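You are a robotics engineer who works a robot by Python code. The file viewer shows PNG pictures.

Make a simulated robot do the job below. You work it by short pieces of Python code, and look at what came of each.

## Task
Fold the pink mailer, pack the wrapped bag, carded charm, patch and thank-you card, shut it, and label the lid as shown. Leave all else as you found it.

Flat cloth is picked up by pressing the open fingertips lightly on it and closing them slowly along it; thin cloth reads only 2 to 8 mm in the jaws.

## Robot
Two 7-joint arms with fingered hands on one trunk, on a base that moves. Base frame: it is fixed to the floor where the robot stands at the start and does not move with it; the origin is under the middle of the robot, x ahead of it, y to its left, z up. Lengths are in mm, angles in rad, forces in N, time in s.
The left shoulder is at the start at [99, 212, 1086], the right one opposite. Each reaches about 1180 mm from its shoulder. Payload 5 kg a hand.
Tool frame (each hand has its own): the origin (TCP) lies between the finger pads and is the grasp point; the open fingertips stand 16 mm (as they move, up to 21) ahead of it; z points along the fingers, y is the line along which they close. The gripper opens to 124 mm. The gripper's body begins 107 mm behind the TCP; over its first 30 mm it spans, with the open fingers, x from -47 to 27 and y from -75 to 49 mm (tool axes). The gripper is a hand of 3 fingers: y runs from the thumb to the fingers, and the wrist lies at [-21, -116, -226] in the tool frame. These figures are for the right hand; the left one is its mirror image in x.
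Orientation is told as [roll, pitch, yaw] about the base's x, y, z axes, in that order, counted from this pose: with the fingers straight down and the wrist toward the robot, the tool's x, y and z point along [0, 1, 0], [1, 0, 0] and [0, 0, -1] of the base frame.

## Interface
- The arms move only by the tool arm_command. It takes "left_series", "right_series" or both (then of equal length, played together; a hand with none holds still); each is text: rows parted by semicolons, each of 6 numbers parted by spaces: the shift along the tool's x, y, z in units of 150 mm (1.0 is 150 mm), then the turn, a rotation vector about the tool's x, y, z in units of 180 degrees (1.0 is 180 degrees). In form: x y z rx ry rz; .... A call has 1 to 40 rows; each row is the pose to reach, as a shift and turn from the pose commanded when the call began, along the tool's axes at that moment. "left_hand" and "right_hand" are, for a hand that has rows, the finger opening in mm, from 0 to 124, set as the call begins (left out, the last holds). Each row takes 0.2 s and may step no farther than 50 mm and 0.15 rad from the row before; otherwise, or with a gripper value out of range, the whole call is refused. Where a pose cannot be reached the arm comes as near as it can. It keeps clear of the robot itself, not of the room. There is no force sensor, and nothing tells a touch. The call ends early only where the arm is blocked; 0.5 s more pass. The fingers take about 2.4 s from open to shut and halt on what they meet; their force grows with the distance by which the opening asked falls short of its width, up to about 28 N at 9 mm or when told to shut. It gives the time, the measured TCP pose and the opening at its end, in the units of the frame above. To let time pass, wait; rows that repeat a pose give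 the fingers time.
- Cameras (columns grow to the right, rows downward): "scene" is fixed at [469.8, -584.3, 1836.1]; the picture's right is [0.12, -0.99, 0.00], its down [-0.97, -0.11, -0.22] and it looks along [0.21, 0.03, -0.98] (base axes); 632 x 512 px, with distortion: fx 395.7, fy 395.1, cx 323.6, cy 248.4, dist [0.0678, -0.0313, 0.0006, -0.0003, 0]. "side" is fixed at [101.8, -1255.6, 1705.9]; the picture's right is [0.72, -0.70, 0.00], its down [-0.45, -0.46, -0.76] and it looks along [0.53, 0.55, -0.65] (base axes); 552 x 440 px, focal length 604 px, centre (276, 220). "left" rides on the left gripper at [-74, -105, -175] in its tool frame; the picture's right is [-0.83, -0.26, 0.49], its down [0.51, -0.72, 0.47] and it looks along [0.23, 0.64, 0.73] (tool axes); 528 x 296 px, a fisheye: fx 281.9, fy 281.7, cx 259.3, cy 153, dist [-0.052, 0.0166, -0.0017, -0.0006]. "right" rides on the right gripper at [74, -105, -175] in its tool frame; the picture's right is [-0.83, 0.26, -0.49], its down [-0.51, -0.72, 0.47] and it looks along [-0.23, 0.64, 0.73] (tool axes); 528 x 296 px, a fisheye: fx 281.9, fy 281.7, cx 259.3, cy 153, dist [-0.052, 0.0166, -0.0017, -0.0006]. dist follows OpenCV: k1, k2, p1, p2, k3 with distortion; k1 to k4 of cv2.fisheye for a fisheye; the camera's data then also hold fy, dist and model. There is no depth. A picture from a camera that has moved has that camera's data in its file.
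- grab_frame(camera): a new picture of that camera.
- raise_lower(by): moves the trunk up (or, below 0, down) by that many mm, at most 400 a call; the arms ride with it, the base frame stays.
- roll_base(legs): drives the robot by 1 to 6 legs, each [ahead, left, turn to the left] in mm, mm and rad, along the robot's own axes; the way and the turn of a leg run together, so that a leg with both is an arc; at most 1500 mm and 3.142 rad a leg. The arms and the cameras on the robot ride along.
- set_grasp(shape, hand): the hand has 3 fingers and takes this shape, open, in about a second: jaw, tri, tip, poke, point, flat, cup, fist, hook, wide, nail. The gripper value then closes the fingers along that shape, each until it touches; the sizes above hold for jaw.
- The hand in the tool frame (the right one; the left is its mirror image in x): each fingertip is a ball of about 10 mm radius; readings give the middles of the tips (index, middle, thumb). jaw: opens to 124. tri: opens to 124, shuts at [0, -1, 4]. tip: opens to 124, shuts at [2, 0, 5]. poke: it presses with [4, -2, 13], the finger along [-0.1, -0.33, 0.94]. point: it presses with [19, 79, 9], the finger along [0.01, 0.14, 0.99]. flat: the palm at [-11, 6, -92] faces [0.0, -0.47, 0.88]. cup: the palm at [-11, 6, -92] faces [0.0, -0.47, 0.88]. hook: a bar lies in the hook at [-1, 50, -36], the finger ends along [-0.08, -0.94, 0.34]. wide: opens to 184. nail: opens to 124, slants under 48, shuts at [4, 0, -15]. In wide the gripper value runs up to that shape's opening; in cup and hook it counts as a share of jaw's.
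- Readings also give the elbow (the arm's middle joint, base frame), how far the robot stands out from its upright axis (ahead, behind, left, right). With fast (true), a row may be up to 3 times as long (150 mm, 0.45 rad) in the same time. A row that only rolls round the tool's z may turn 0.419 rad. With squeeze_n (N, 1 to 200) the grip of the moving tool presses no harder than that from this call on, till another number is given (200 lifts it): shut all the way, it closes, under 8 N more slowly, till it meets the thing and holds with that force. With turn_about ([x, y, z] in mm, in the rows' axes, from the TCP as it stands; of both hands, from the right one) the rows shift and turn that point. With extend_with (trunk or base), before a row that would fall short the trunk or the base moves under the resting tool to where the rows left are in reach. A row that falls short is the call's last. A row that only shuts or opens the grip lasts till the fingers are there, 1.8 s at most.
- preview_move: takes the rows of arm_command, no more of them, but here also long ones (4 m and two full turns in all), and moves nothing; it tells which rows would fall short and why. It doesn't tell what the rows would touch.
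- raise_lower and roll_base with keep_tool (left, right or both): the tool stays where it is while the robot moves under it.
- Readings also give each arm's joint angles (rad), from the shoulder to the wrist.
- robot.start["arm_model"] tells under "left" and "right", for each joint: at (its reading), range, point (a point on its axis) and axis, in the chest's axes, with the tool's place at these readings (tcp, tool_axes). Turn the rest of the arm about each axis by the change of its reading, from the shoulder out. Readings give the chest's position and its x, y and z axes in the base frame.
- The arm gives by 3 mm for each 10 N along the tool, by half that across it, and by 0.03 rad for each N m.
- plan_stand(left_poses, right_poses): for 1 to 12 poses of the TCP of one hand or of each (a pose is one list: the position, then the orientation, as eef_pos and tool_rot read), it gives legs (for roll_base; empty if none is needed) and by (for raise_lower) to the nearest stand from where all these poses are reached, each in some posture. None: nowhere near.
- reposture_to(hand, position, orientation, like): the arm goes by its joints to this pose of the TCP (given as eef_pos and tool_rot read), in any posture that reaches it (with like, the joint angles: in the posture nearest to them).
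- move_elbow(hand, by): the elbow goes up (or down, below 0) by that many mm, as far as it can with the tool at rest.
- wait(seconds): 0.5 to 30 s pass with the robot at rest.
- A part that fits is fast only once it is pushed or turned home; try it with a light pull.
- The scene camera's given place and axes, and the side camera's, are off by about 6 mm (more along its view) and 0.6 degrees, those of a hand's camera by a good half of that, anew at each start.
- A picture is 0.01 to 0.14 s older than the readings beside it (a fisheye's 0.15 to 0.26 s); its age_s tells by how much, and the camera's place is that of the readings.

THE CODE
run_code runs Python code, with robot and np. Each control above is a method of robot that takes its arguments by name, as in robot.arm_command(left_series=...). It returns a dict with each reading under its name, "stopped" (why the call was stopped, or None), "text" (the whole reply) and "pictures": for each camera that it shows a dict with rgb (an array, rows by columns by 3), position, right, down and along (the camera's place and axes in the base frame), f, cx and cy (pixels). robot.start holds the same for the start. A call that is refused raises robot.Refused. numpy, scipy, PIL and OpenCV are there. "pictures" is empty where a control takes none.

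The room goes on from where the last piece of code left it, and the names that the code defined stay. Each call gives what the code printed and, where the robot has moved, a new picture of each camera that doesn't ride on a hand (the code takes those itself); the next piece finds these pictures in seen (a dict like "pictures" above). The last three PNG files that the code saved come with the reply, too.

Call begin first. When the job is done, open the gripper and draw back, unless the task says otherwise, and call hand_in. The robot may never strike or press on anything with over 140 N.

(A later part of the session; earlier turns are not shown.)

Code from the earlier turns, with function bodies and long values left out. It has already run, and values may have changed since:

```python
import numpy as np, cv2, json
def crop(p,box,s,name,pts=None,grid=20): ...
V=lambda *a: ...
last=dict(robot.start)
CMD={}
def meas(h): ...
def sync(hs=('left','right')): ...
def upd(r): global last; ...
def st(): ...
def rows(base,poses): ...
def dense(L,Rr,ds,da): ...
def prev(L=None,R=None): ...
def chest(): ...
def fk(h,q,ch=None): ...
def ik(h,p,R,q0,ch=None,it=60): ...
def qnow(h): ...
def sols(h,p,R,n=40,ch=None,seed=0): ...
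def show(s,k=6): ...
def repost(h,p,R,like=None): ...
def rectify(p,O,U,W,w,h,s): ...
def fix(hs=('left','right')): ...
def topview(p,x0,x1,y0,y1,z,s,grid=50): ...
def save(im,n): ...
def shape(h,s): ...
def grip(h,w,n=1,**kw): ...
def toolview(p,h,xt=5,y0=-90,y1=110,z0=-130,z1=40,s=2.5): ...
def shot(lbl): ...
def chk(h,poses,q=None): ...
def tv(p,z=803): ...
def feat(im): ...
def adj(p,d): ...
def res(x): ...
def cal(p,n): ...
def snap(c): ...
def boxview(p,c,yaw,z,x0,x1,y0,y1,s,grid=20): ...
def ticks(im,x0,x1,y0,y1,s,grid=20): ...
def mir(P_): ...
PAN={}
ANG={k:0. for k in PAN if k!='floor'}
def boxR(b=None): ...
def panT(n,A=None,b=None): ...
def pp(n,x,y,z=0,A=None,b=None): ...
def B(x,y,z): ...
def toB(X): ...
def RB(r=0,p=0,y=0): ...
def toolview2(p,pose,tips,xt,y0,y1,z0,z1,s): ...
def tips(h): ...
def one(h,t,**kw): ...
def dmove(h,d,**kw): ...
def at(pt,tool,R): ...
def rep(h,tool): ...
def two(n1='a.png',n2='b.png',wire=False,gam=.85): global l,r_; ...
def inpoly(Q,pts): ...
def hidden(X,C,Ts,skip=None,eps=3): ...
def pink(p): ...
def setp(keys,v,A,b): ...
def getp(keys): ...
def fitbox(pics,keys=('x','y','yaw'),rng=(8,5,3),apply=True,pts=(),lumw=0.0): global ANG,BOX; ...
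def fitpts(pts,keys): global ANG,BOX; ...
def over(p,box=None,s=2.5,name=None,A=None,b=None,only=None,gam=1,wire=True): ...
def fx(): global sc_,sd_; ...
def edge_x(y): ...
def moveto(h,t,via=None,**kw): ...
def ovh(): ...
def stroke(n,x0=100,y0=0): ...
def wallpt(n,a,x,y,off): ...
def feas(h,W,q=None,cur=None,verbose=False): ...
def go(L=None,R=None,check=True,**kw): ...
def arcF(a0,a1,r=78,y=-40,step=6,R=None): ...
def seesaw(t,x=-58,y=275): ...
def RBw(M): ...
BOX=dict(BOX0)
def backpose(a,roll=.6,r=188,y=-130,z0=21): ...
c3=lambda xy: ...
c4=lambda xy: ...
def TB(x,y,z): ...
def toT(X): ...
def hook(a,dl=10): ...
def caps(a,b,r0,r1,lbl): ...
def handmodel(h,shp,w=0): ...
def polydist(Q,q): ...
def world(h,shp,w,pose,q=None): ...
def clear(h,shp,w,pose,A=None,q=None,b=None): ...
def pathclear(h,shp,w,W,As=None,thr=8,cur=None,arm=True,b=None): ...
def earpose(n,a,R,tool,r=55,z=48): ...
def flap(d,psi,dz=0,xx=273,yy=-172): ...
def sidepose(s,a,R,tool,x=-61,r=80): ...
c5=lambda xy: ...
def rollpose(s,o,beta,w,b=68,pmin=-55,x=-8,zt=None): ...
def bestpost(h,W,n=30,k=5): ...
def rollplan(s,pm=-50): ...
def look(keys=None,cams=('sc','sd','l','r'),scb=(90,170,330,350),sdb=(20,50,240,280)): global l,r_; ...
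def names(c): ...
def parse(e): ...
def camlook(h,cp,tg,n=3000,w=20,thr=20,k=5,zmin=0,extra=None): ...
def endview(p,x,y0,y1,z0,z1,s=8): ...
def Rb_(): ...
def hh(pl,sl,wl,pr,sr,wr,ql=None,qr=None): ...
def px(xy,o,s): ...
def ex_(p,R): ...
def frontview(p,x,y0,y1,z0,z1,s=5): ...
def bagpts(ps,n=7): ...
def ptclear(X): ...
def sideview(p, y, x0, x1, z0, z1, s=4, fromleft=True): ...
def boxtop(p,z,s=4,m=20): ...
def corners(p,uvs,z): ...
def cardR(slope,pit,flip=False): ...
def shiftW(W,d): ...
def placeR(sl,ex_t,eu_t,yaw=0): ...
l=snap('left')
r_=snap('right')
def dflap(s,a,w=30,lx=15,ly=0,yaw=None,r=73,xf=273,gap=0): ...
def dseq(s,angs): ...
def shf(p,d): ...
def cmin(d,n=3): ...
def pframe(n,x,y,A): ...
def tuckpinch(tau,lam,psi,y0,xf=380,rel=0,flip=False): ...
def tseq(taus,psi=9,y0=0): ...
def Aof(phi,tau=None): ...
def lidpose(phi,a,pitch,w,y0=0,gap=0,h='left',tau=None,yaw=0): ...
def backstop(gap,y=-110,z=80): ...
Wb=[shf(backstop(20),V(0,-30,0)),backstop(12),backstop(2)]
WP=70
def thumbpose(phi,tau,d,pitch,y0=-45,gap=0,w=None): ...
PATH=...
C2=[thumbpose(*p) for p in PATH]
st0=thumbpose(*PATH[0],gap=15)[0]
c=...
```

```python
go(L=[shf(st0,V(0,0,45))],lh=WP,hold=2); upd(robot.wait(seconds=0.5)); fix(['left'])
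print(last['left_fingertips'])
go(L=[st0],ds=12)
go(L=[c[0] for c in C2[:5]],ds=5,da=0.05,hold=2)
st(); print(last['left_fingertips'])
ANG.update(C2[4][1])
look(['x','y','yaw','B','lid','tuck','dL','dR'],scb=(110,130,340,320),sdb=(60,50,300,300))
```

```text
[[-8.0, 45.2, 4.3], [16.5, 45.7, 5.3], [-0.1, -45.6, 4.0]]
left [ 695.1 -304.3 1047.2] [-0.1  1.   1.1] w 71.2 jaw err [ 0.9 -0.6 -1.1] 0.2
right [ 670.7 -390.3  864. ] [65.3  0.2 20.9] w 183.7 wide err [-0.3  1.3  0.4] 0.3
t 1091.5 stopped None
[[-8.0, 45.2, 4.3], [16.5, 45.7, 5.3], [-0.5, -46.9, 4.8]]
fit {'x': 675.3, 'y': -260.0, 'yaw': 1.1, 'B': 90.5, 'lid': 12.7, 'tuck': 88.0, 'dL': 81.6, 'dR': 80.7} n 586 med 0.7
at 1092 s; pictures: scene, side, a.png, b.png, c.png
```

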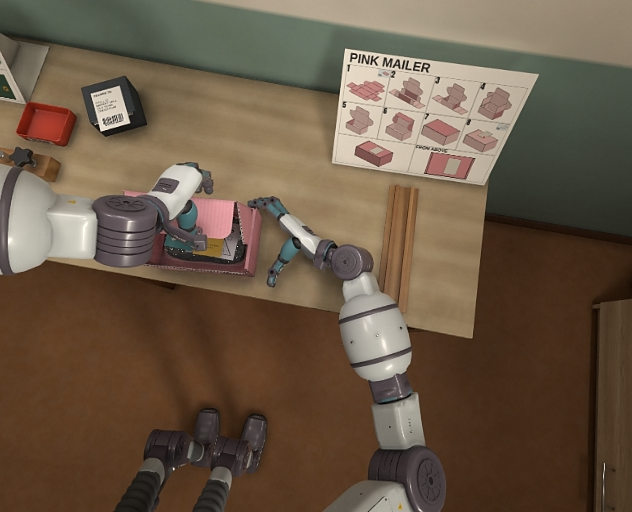

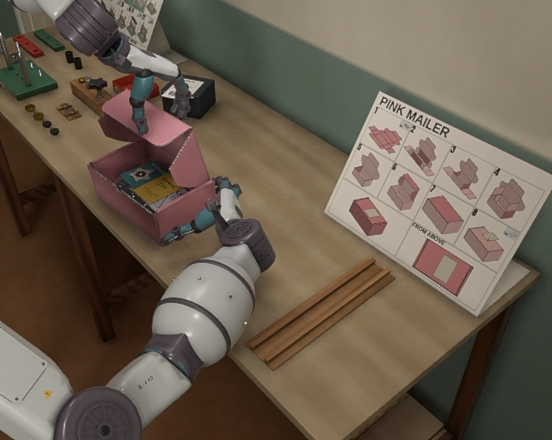

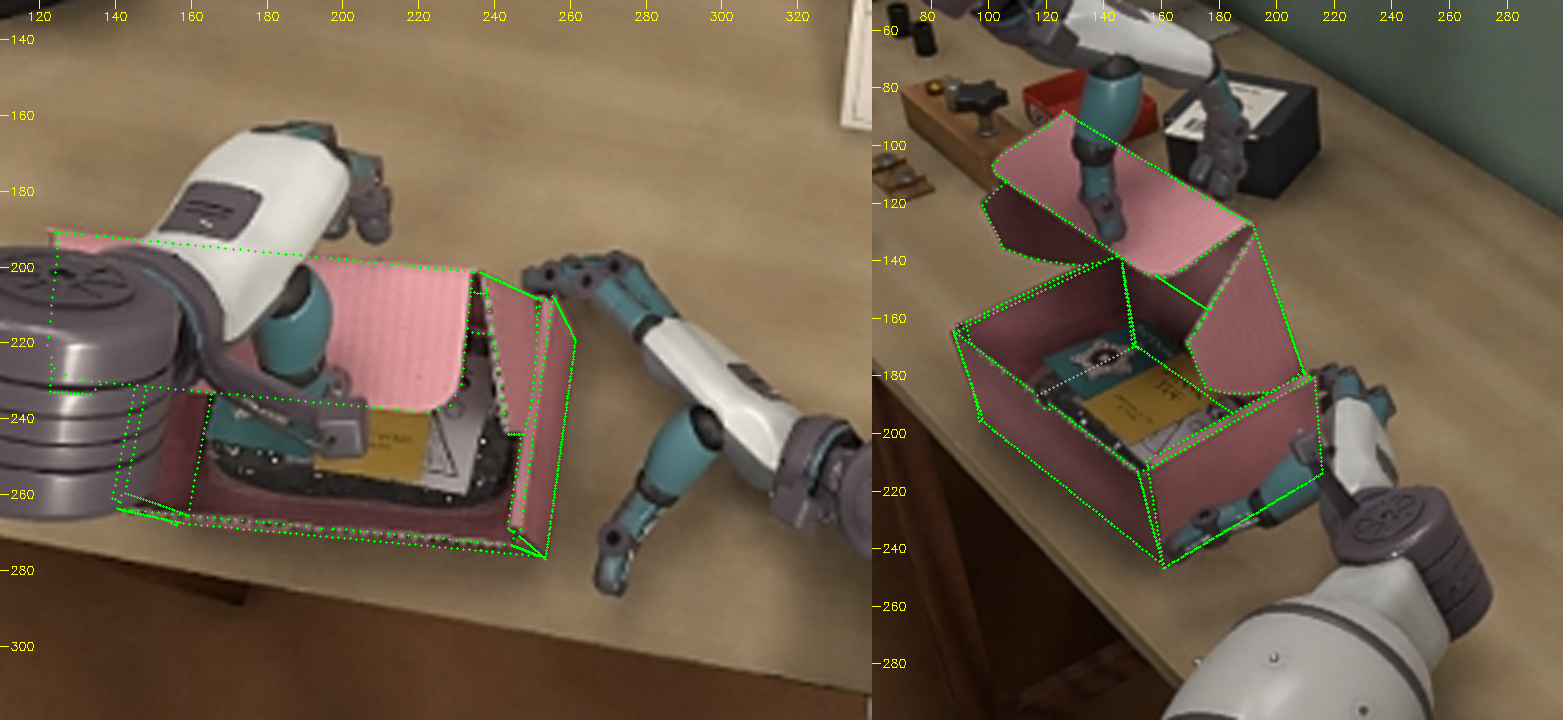

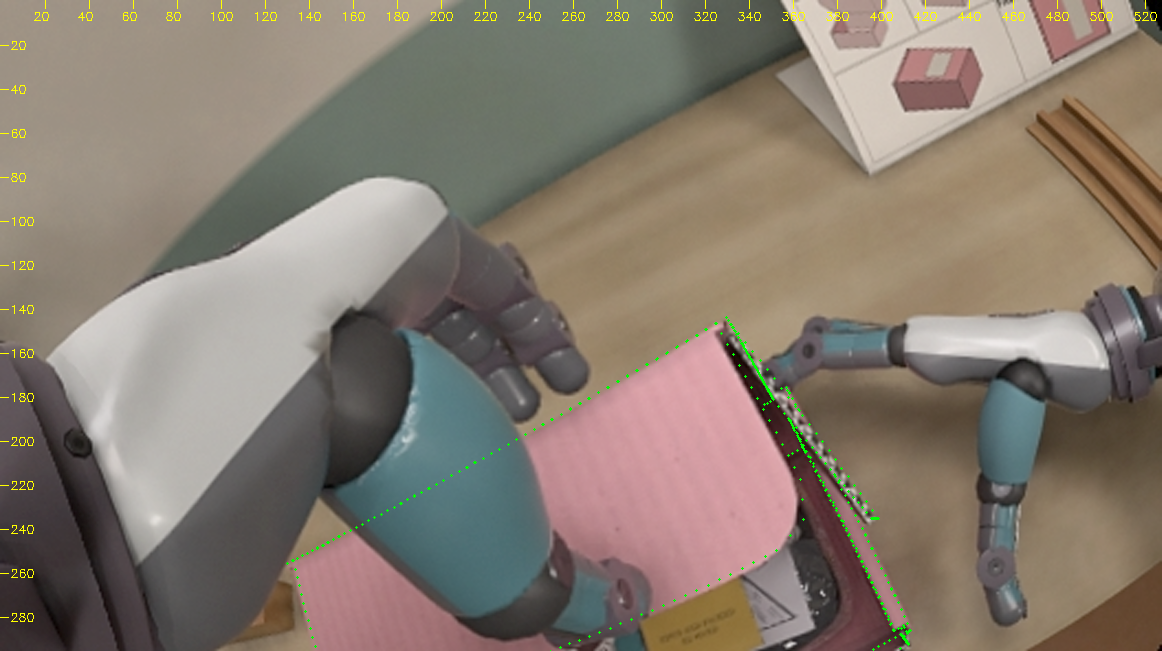

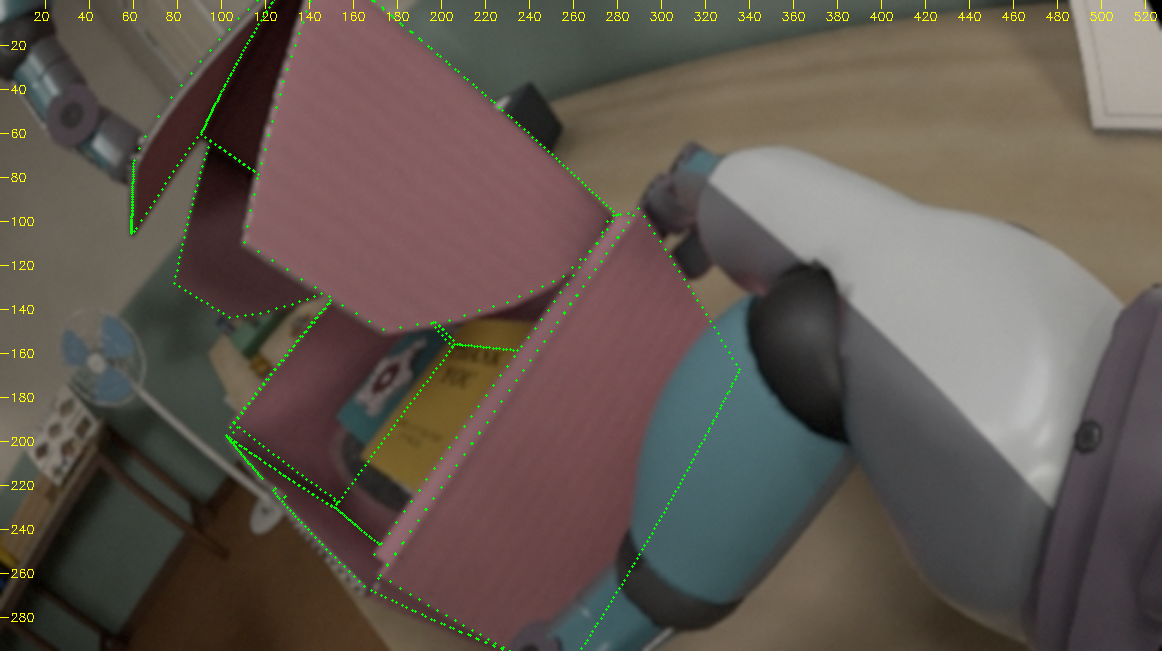

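```python
crop(r_,(170,70,310,180),9,'a.png')
crop(sd_,(95,105,225,205),9,'b.png')
crop(sc_,(215,190,275,260),14,'c.png')
print(PAN['dR'] if not isinstance(PAN['dR'],dict) else {k:(np.round(v,1).tolist() if hasattr(v,'shape') else v) for k,v in PAN['dR'].items()})
```

```text
('lid', (0, -116.5), (-1, 0), [(177, -116.5), (180, -134), (190, -155), (208, -176), (225, -192), (243, -205), (288, -205), (318, -116.5)])
at 1092 s; pictures: a.png, b.png, c.png
```

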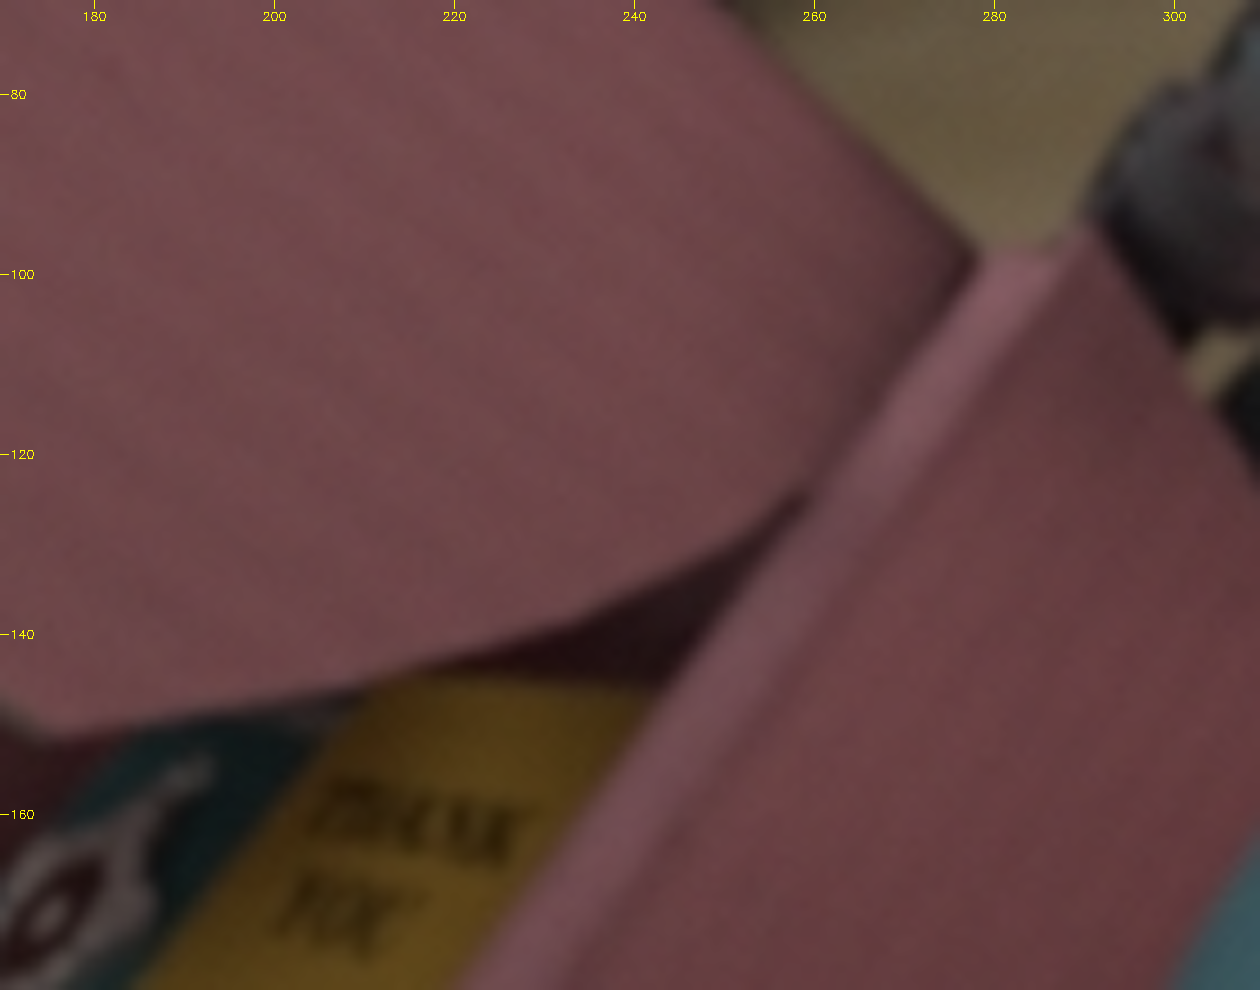

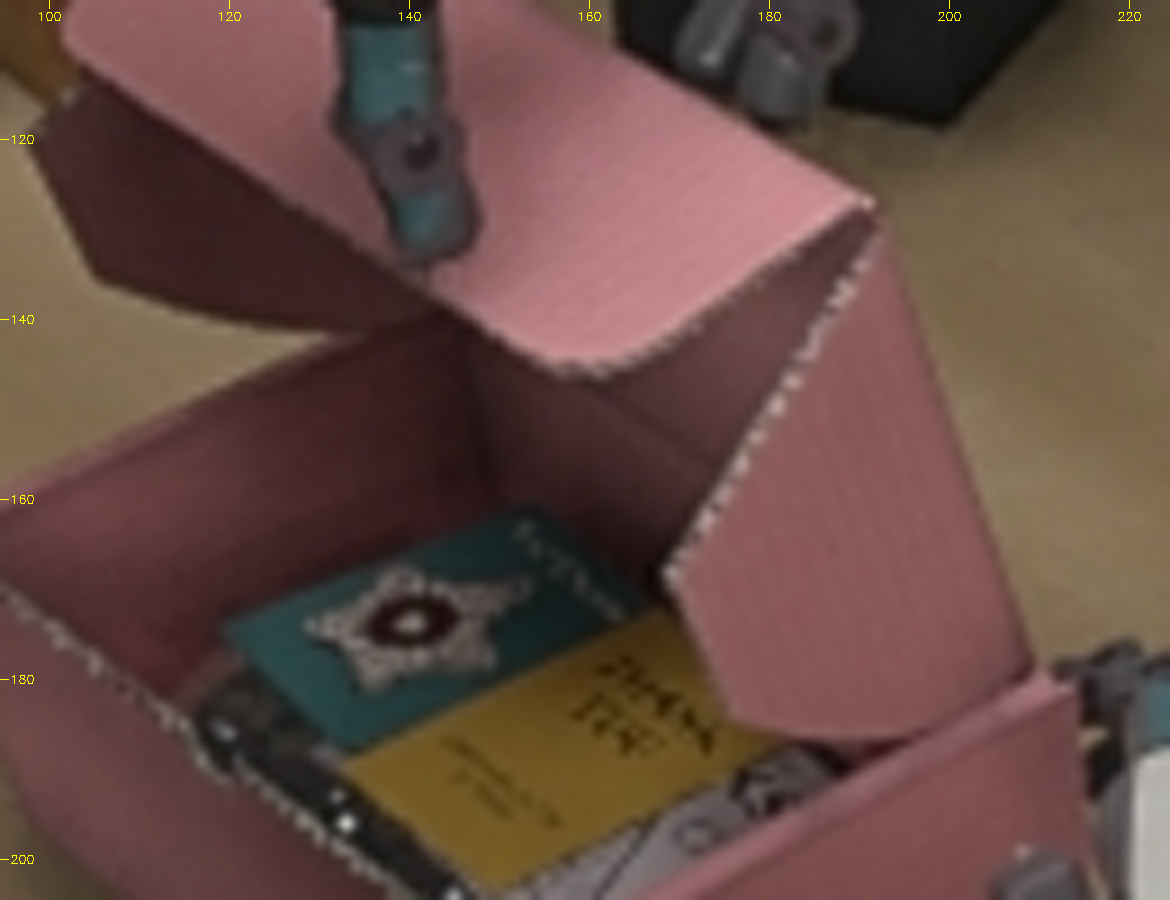

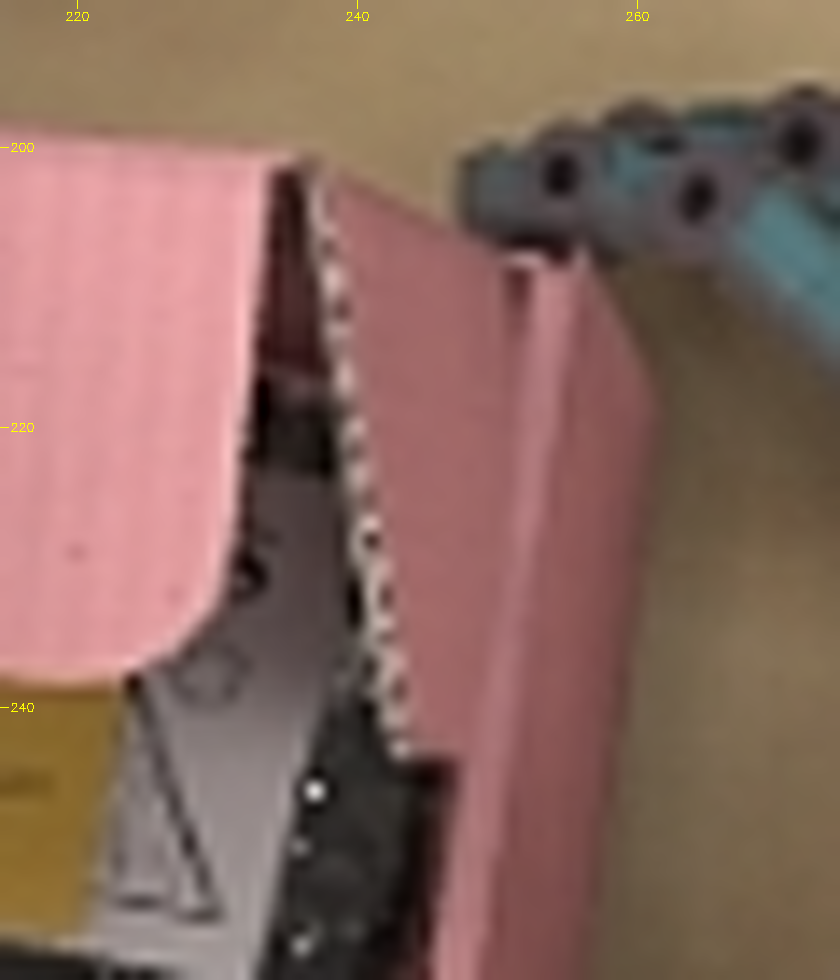

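```python
go(L=[C2[3][0],C2[2][0],C2[1][0],C2[0][0],st0,shf(st0,V(0,0,50))],ds=8)
go(R=[backstop(15),shf(backstop(20),V(0,-60,10)),(V(680,-520,960),RB(65,0,0))],ds=15)
shape('right','jaw'); sync()
ANG.update(lid=1,tuck=66)
look(['x','y','yaw','B','lid','tuck','dL','dR'],cams=('sc','sd','l','r'),scb=(110,130,340,320),sdb=(60,50,300,300))
WF=60
def flappush(s,th,r=68,xf=268,gap=0,w=None,roll=62,yaw=0):
    w=WF if w is None else w
    sg=1 if s=='L' else -1; A=dict(ANG);A['d'+s]=th
    R=RB(-sg*roll,0,-sg*yaw)
    P=pp('d'+s,xf,sg*(116.5+r),-11-gap,A)
    return (P-R@V(0,-(11+w/2),3.5),R),A
for s,h in (('R','right'),('L','left')):
    for th,r in ((81,70),(95,69),(110,67),(122,66),(133,65)):
        p,A=flappush(s,th,r)
        print(s,th,np.round(toB(p[0])),cmin({k:v for k,v in clear(h,'jaw',WF,p,A).items() if k!=('thumbtip','d'+s)},4))
```

```text
fit {'x': 675.0, 'y': -258.6, 'yaw': 0.9, 'B': 89.6, 'lid': 3.5, 'tuck': 65.2, 'dL': 81.2, 'dR': 82.8} n 770 med 0.67
R 81 [  47. -141.  189.] [('indextip', 'dR', 10.7), ('indextip', 'lid', 10.7), ('thumb2', 'dR', 13.2), ('middletip', 'lid', 19.7)]
R 95 [  44. -125.  189.] [('indextip', 'lid', 0.5), ('indextip', 'dR', 0.5), ('middletip', 'lid', 4.2), ('middletip', 'dR', 4.2)]
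R 110 [  47. -107.  190.] [('middletip', 'lid', 2.3), ('indextip', 'lid', 3.5), ('middletip', 'dR', 3.8), ('index2', 'lid', 8.5)]
R 122 [ 52. -94. 190.] [('middletip', 'lid', 7.3), ('indextip', 'lid', 8.4), ('index2', 'lid', 13.4), ('middle2', 'lid', 14.2)]
R 133 [ 59. -83. 190.] [('middletip', 'lid', 14.0), ('thumb2', 'dR', 14.2), ('indextip', 'lid', 15.2), ('index2', 'lid', 20.2)]
L 81 [ 47. 141. 189.] [('indextip', 'lid', 10.7), ('indextip', 'dL', 10.7), ('thumb2', 'dL', 13.2), ('middletip', 'lid', 19.7)]
L 95 [ 44. 125. 189.] [('indextip', 'lid', 0.5), ('indextip', 'dL', 0.5), ('middletip', 'lid', 4.2), ('middletip', 'dL', 4.2)]
L 110 [ 47. 107. 190.] [('middletip', 'lid', 2.3), ('indextip', 'lid', 3.5), ('middletip', 'dL', 3.8), ('index2', 'lid', 8.5)]
L 122 [ 52.  94. 190.] [('middletip', 'lid', 7.3), ('indextip', 'lid', 8.4), ('index2', 'lid', 13.4), ('middle2', 'lid', 14.2)]
L 133 [ 59.  83. 190.] [('middletip', 'lid', 14.0), ('thumb2', 'dL', 14.2), ('indextip', 'lid', 15.2), ('index2', 'lid', 20.2)]
at 1100 s; pictures: scene, side, a.png, b.png, c.png
```

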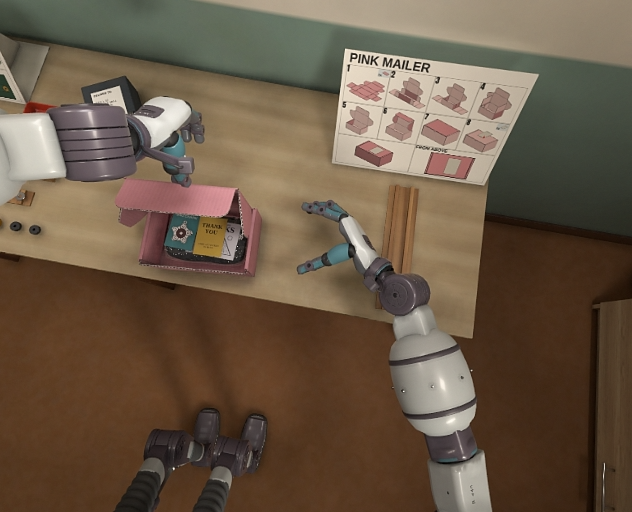

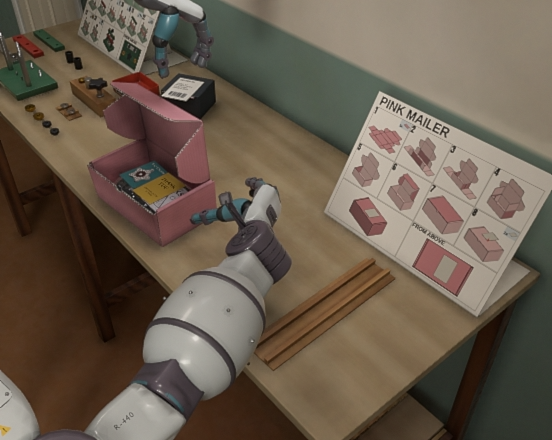

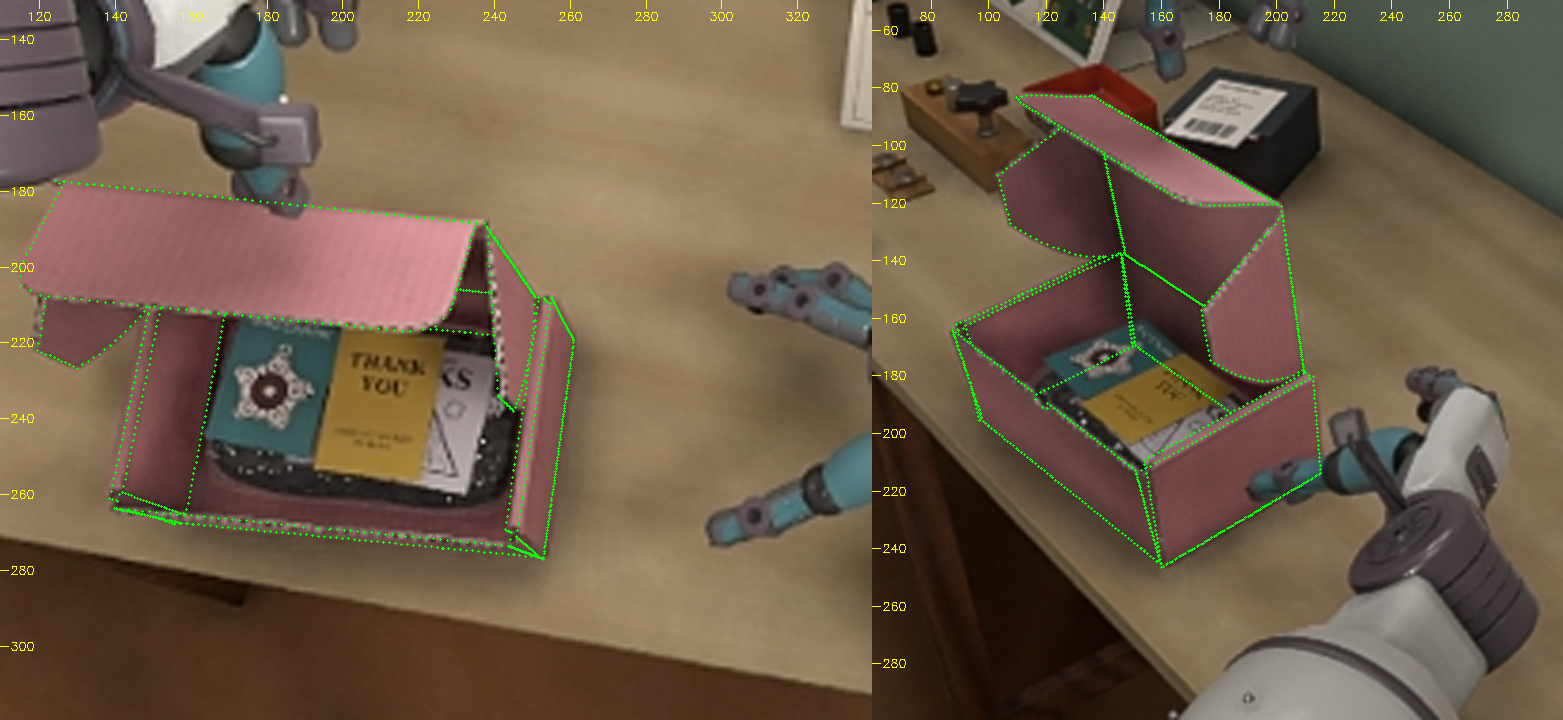

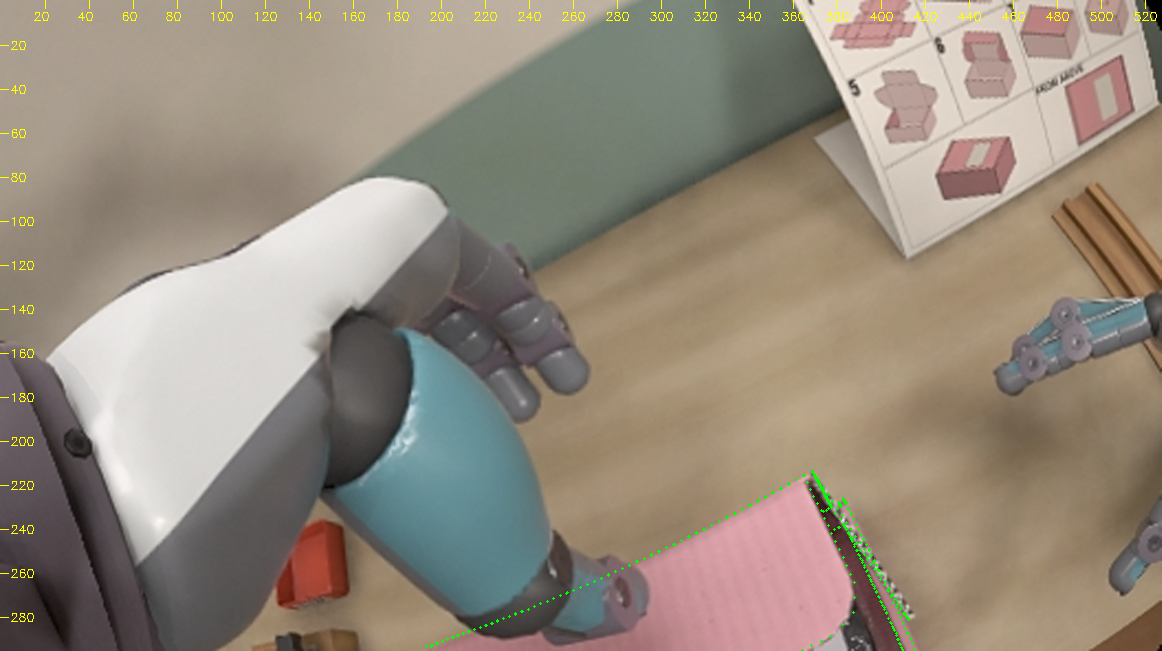

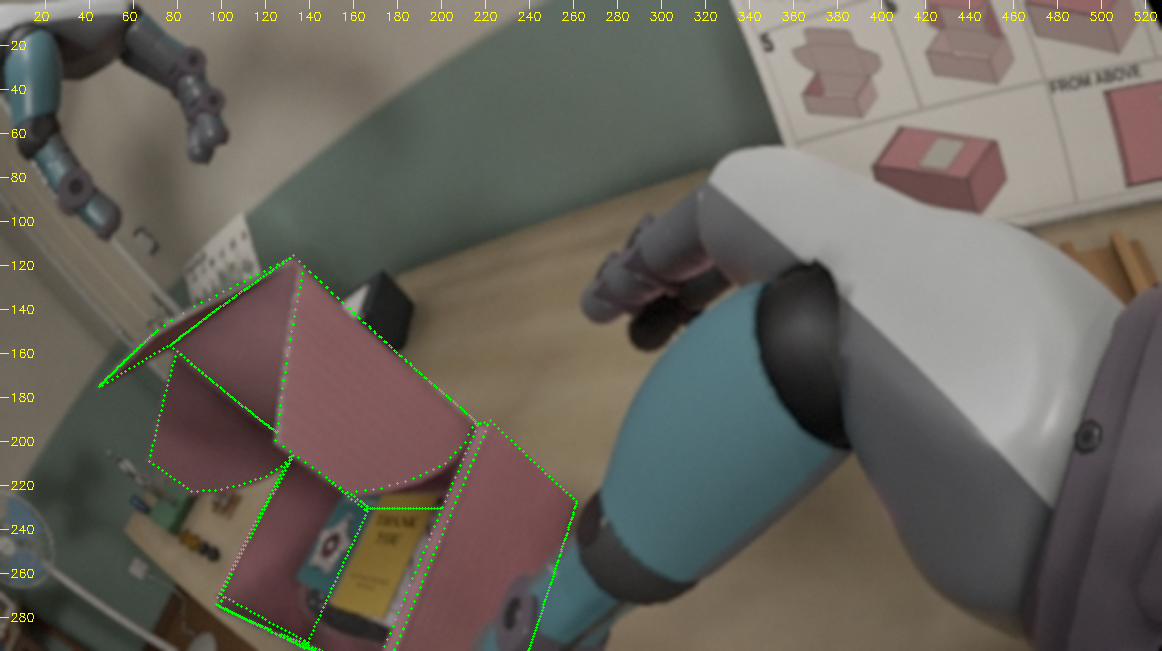

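```python
WF=63
BOX['c'][:2]=(675.7,-259);BOX['yaw']=1.0;ANG.update(B=89.8,lid=3)
ths=((81,70),(88,70),(95,69),(103,68),(110,67),(116,66),(122,66),(128,65),(134,65))
FR_=[flappush('R',th,r) for th,r in ths]; FL_=[flappush('L',th,r) for th,r in ths]
aR=[shf(FR_[0][0],V(0,-50,10)),shf(FR_[0][0],V(0,-10,0))]
aL=[(V(720,-150,1180),RB(-20,0,0)),(V(720,-50,1100),RB(-50,0,0)),shf(FL_[0][0],V(0,50,10)),shf(FL_[0][0],V(0,10,0))]
print(feas('right',aR+[f[0] for f in FR_],verbose=True),feas('left',aL+[f[0] for f in FL_],verbose=True))
pathclear('left','jaw',WF,aL,thr=15);pathclear('right','jaw',WF,aR,thr=15)
print(hh(FL_[-1][0],'jaw',WF,FR_[-1][0],'jaw',WF))
go(L=aL[:-1],R=aR[:-1],lh=WF,rh=WF); upd(robot.wait(seconds=0.5)); fix()
go(L=aL[-1:],R=aR[-1:],ds=10,hold=1); st()
print(np.round([toB(t) for t in tips('right')],1),np.round([toB(t) for t in tips('left')],1),last['left_elbow'],last['right_elbow'])
look(['x','y','yaw','lid','tuck','dL','dR'],scb=(70,130,340,320),sdb=(40,40,300,300))
```

```text
right ok margin 0.62 lowest elbow 1022 [0.99, 0.86, -0.71, 1.87, 1.36, -0.59, 0.9]
left ok margin 0.32 lowest elbow 1223 [2.14, 0.93, -2.25, 1.93, 2.24, 0.22, 0.56]
True True
left clear: thumbtip/dL 10@3
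right clear: thumbtip/dR 12@1
(np.float64(128.35949966462965), 'indextip', 'indextip')
left [ 720.4 -106.   987.8] [-62.1  -0.2   1. ] w 62.2 jaw err [-1.3  0.8 -1.9] 0.2
right [ 726.7 -409.5  991.1] [62.1  0.1  1.1] w 61.1 jaw err [0.1 0.  1.4] 0.2
t 1106.4 stopped None
[[  88.8 -143.6  197.6]
 [  89.2 -154.3  174.5]
 [   7.  -147.8  189.6]] [[ 88.5 144.3 192.9]
 [ 89.  155.3 171.1]
 [  5.1 149.7 186.1]] [309.7, 384.5, 1249.8] [226.0, -835.4, 1041.1]
fit {'x': 674.1, 'y': -257.8, 'yaw': 0.7, 'lid': 2.7, 'tuck': 66.2, 'dL': 81.8, 'dR': 80.2} n 781 med 0.68
at 1106 s; pictures: scene, side, a.png, b.png, c.png
```

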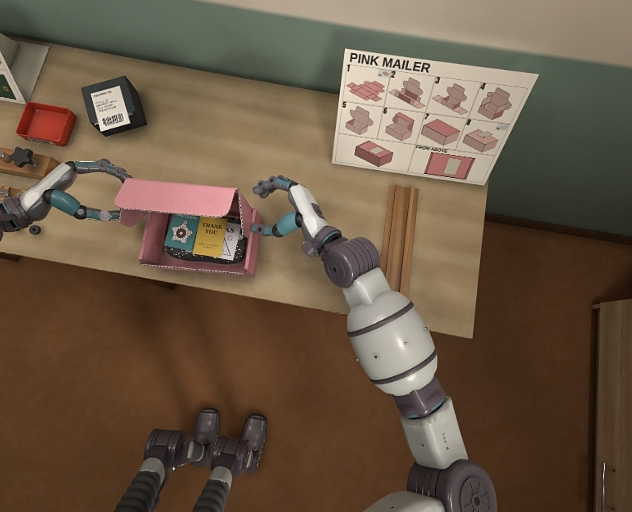

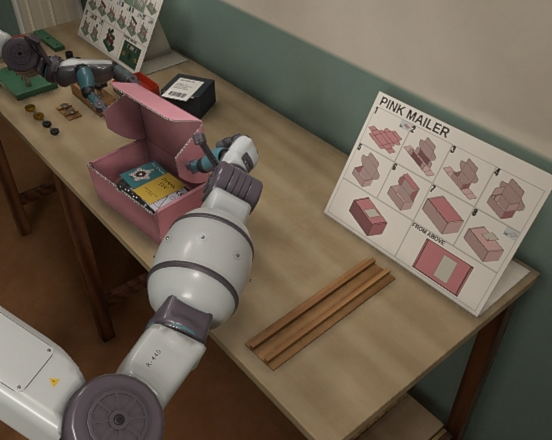

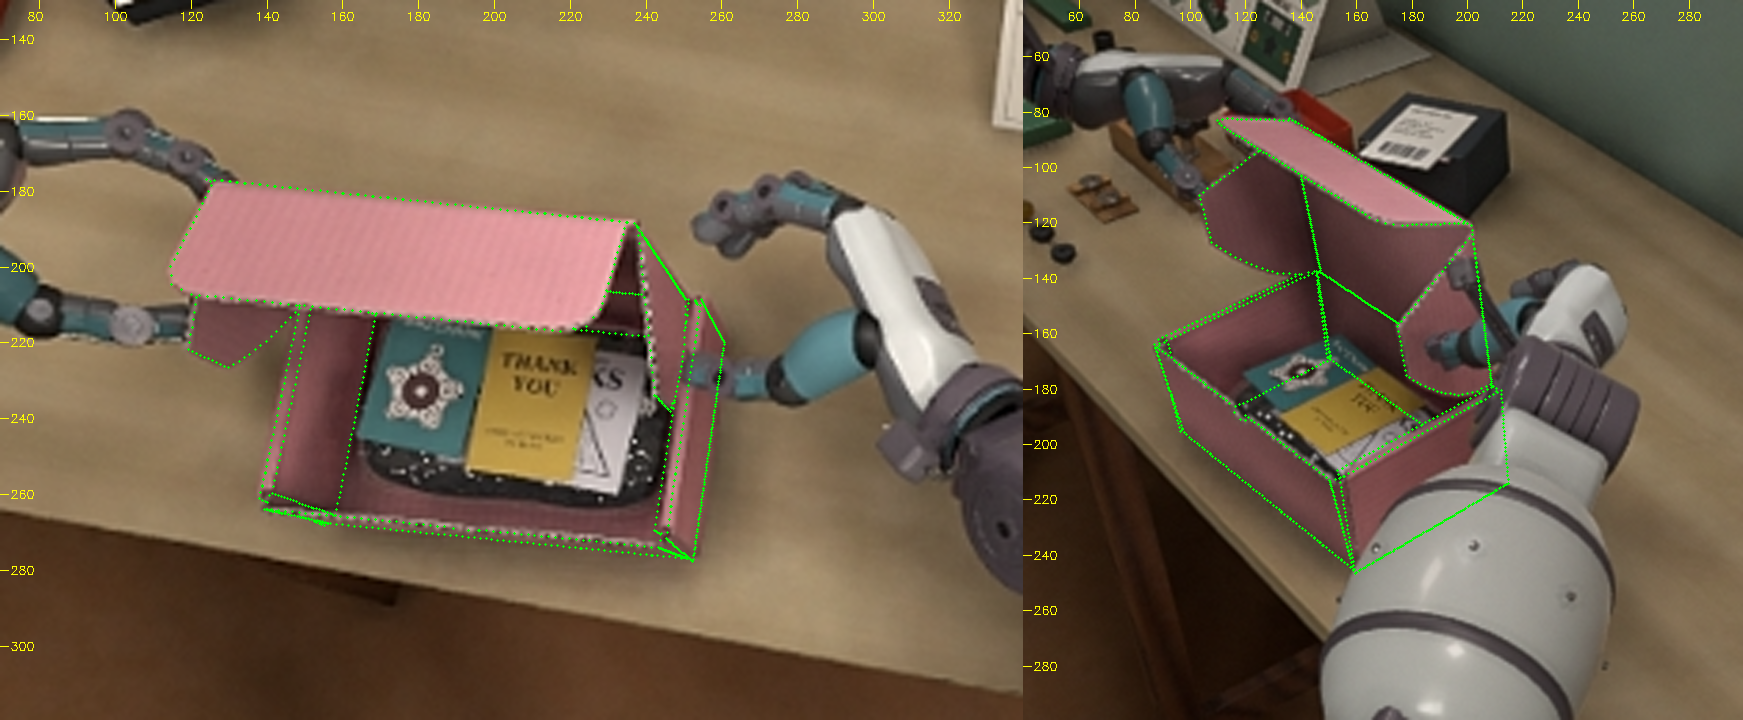

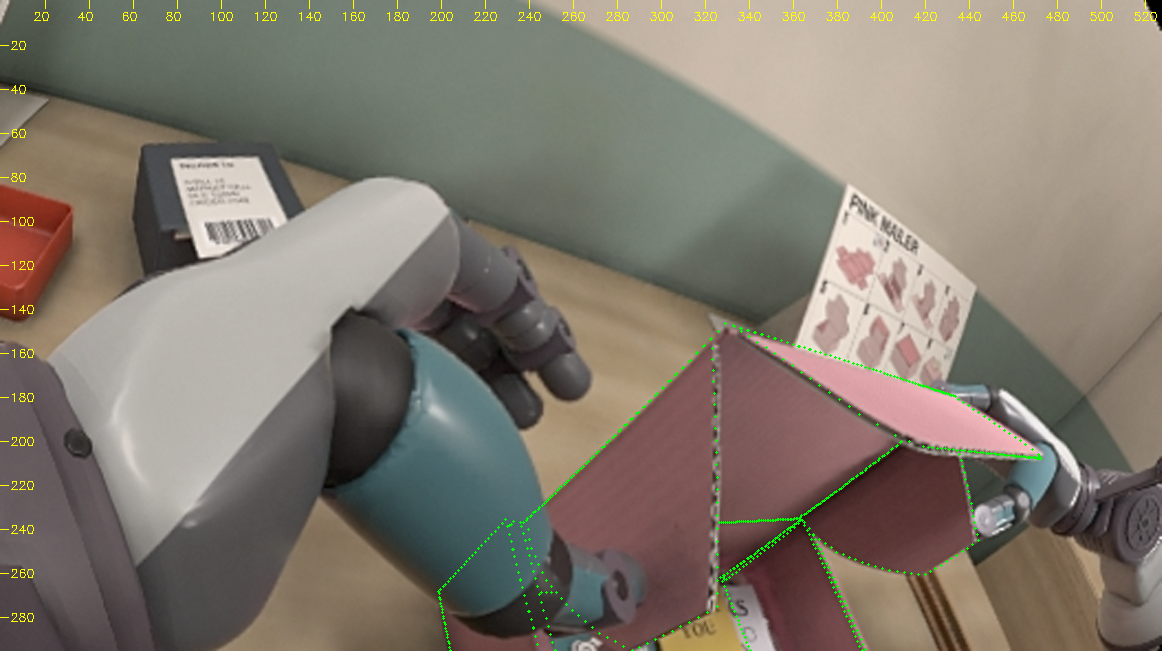

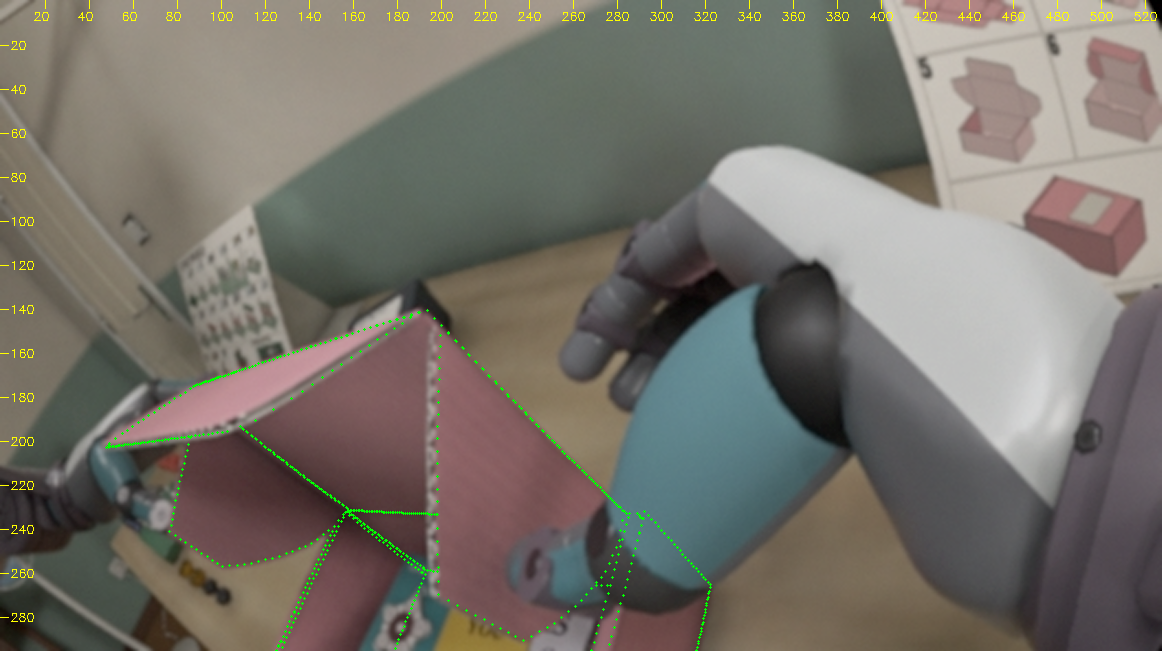

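```python
go(L=[f[0] for f in FL_[:-1]],R=[f[0] for f in FR_[:-1]],ds=5,hold=2); st()
print(last['left_fingertips'],last['right_fingertips'])
ANG.update(dL=127,dR=127)
look(['x','y','yaw','lid','dL','dR'],scb=(70,130,340,320),sdb=(40,40,300,300))
```

```text
left [ 731.8 -169.2  989.2] [-62.   -0.1   0.9] w 62.8 jaw err [-0.2  0.6 -1. ] 0.2
right [ 735.1 -348.2  990. ] [62.1  0.1  1.2] w 63.0 jaw err [ 0.  -2.  -0.2] 0.3
t 1110.1 stopped None
[[-7.9, 41.1, 4.8], [16.5, 41.6, 5.2], [0.0, -42.5, 3.8]] [[9.2, 40.4, 3.8], [-16.2, 40.9, 5.2], [0.1, -41.4, 4.1]]
fit {'x': 675.7, 'y': -256.5, 'yaw': 0.8, 'lid': 1.4, 'dL': 127.8, 'dR': 122.8} n 621 med 0.84
at 1110 s; pictures: scene, side, a.png, b.png, c.png
```

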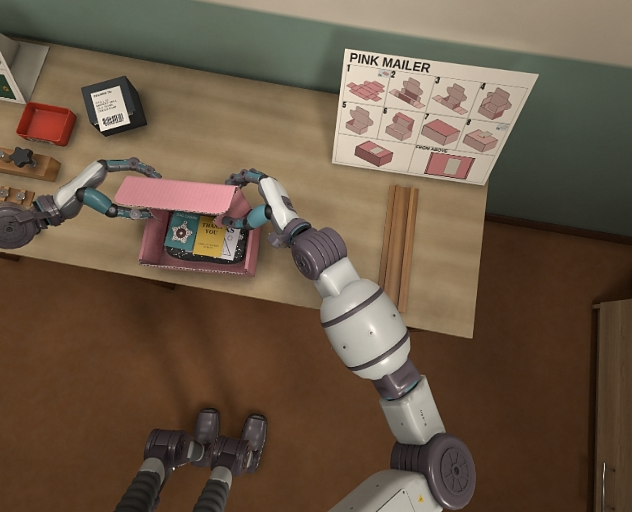

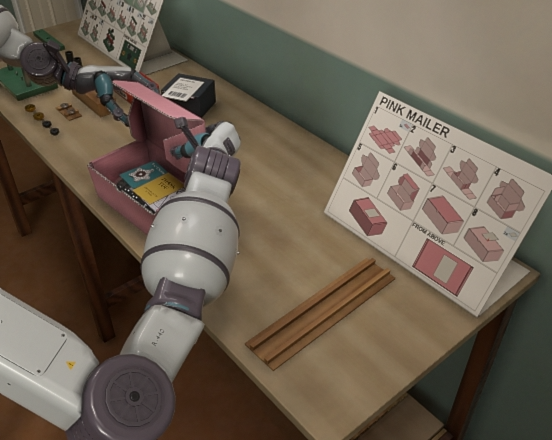

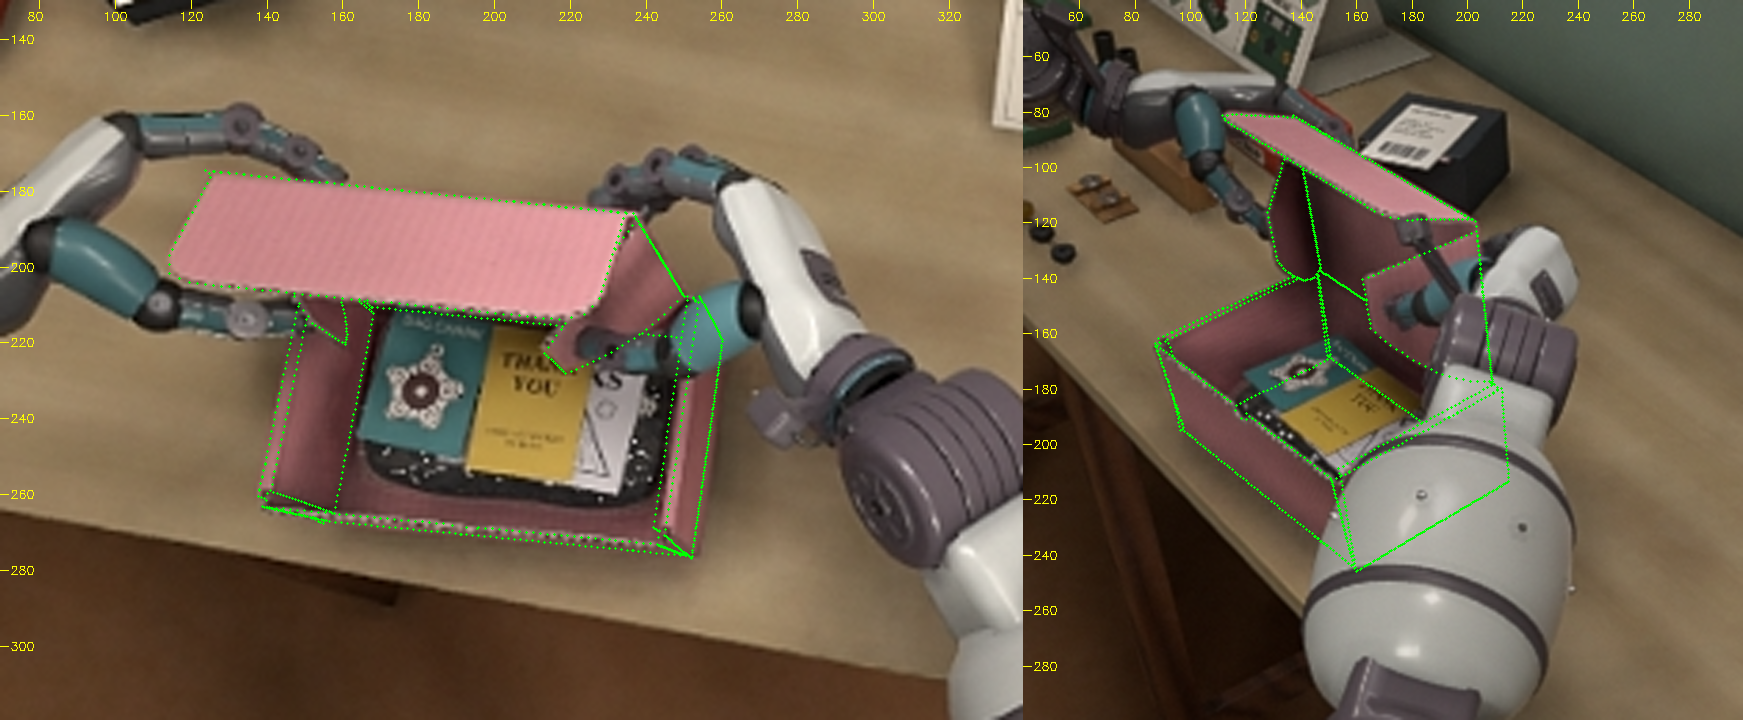

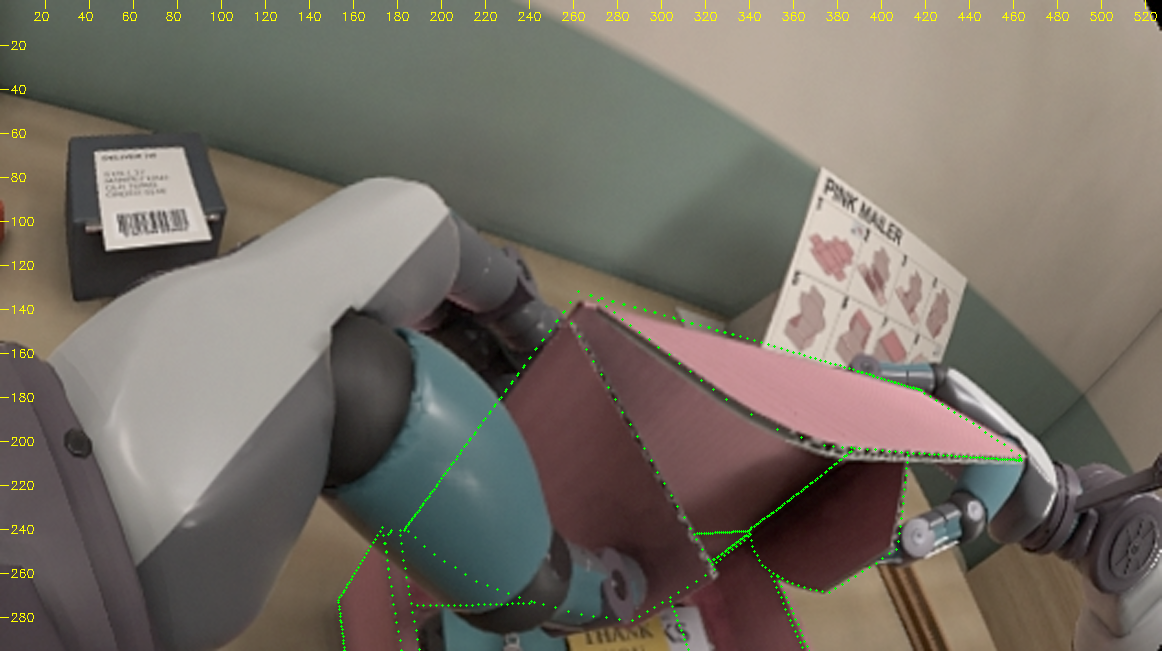

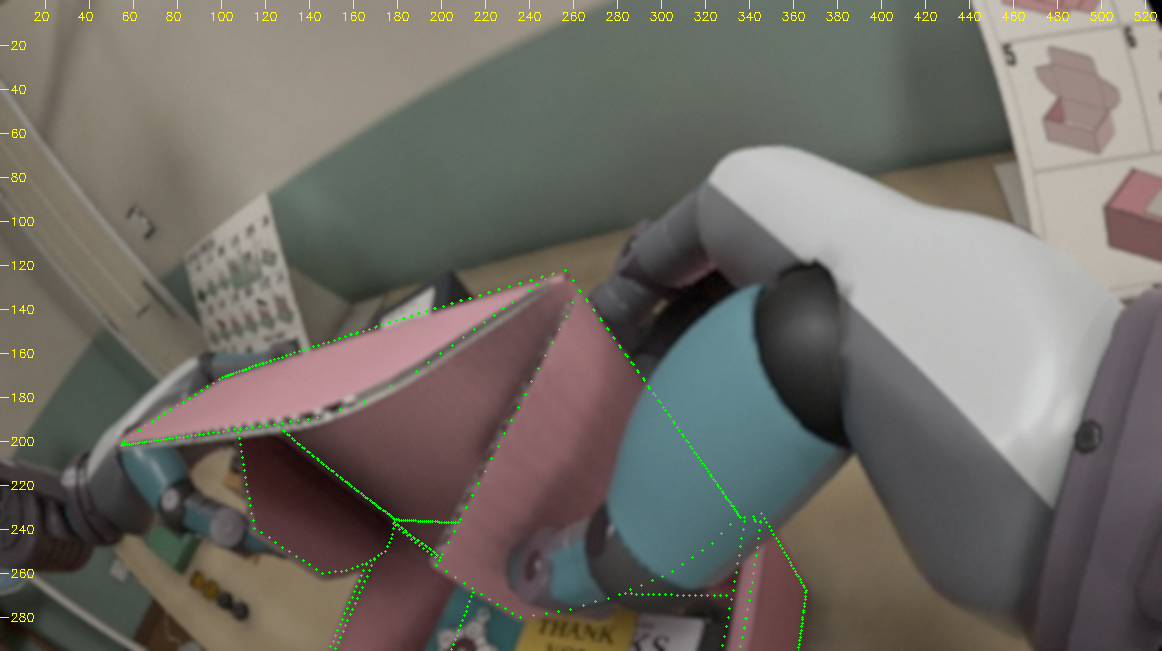

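```python
go(L=[flappush('L',135.5,65)[0]],R=[flappush('R',138.5,65)[0]],ds=4,hold=2)
ANG.update(dL=134,dR=134); fx(); l=snap('left'); r_=snap('right'); fitbox([sc_,sd_,l,r_],['x','y','yaw','lid','dL','dR'])
go(L=[FL_[i][0] for i in (7,5,3,1)]+[aL[-1]],R=[FR_[i][0] for i in (7,5,3,1)]+[aR[-1]],ds=8,hold=2); st()
ANG.update(dL=91,dR=91,lid=2.5)
look(['x','y','yaw','lid','tuck','dL','dR'],scb=(70,130,340,320),sdb=(40,40,300,300))
```

```text
fit {'x': 675.2, 'y': -256.6, 'yaw': 0.7, 'lid': -1.8, 'dL': 132.2, 'dR': 135.3} n 601 med 0.81
left [ 721.2 -107.   986.9] [-62.   -0.1   1. ] w 62.3 jaw err [-0.5 -0.2 -2.8] 0.1
right [ 726.7 -410.1  990.9] [62.1  0.1  1.1] w 62.9 jaw err [ 0.1 -0.6  1.2] 0.2
t 1115.1 stopped None
fit {'x': 675.1, 'y': -258.7, 'yaw': 1.1, 'lid': 0.5, 'tuck': 65.3, 'dL': 96.0, 'dR': 93.9} n 776 med 0.71
at 1115 s; pictures: scene, side, a.png, b.png, c.png
```

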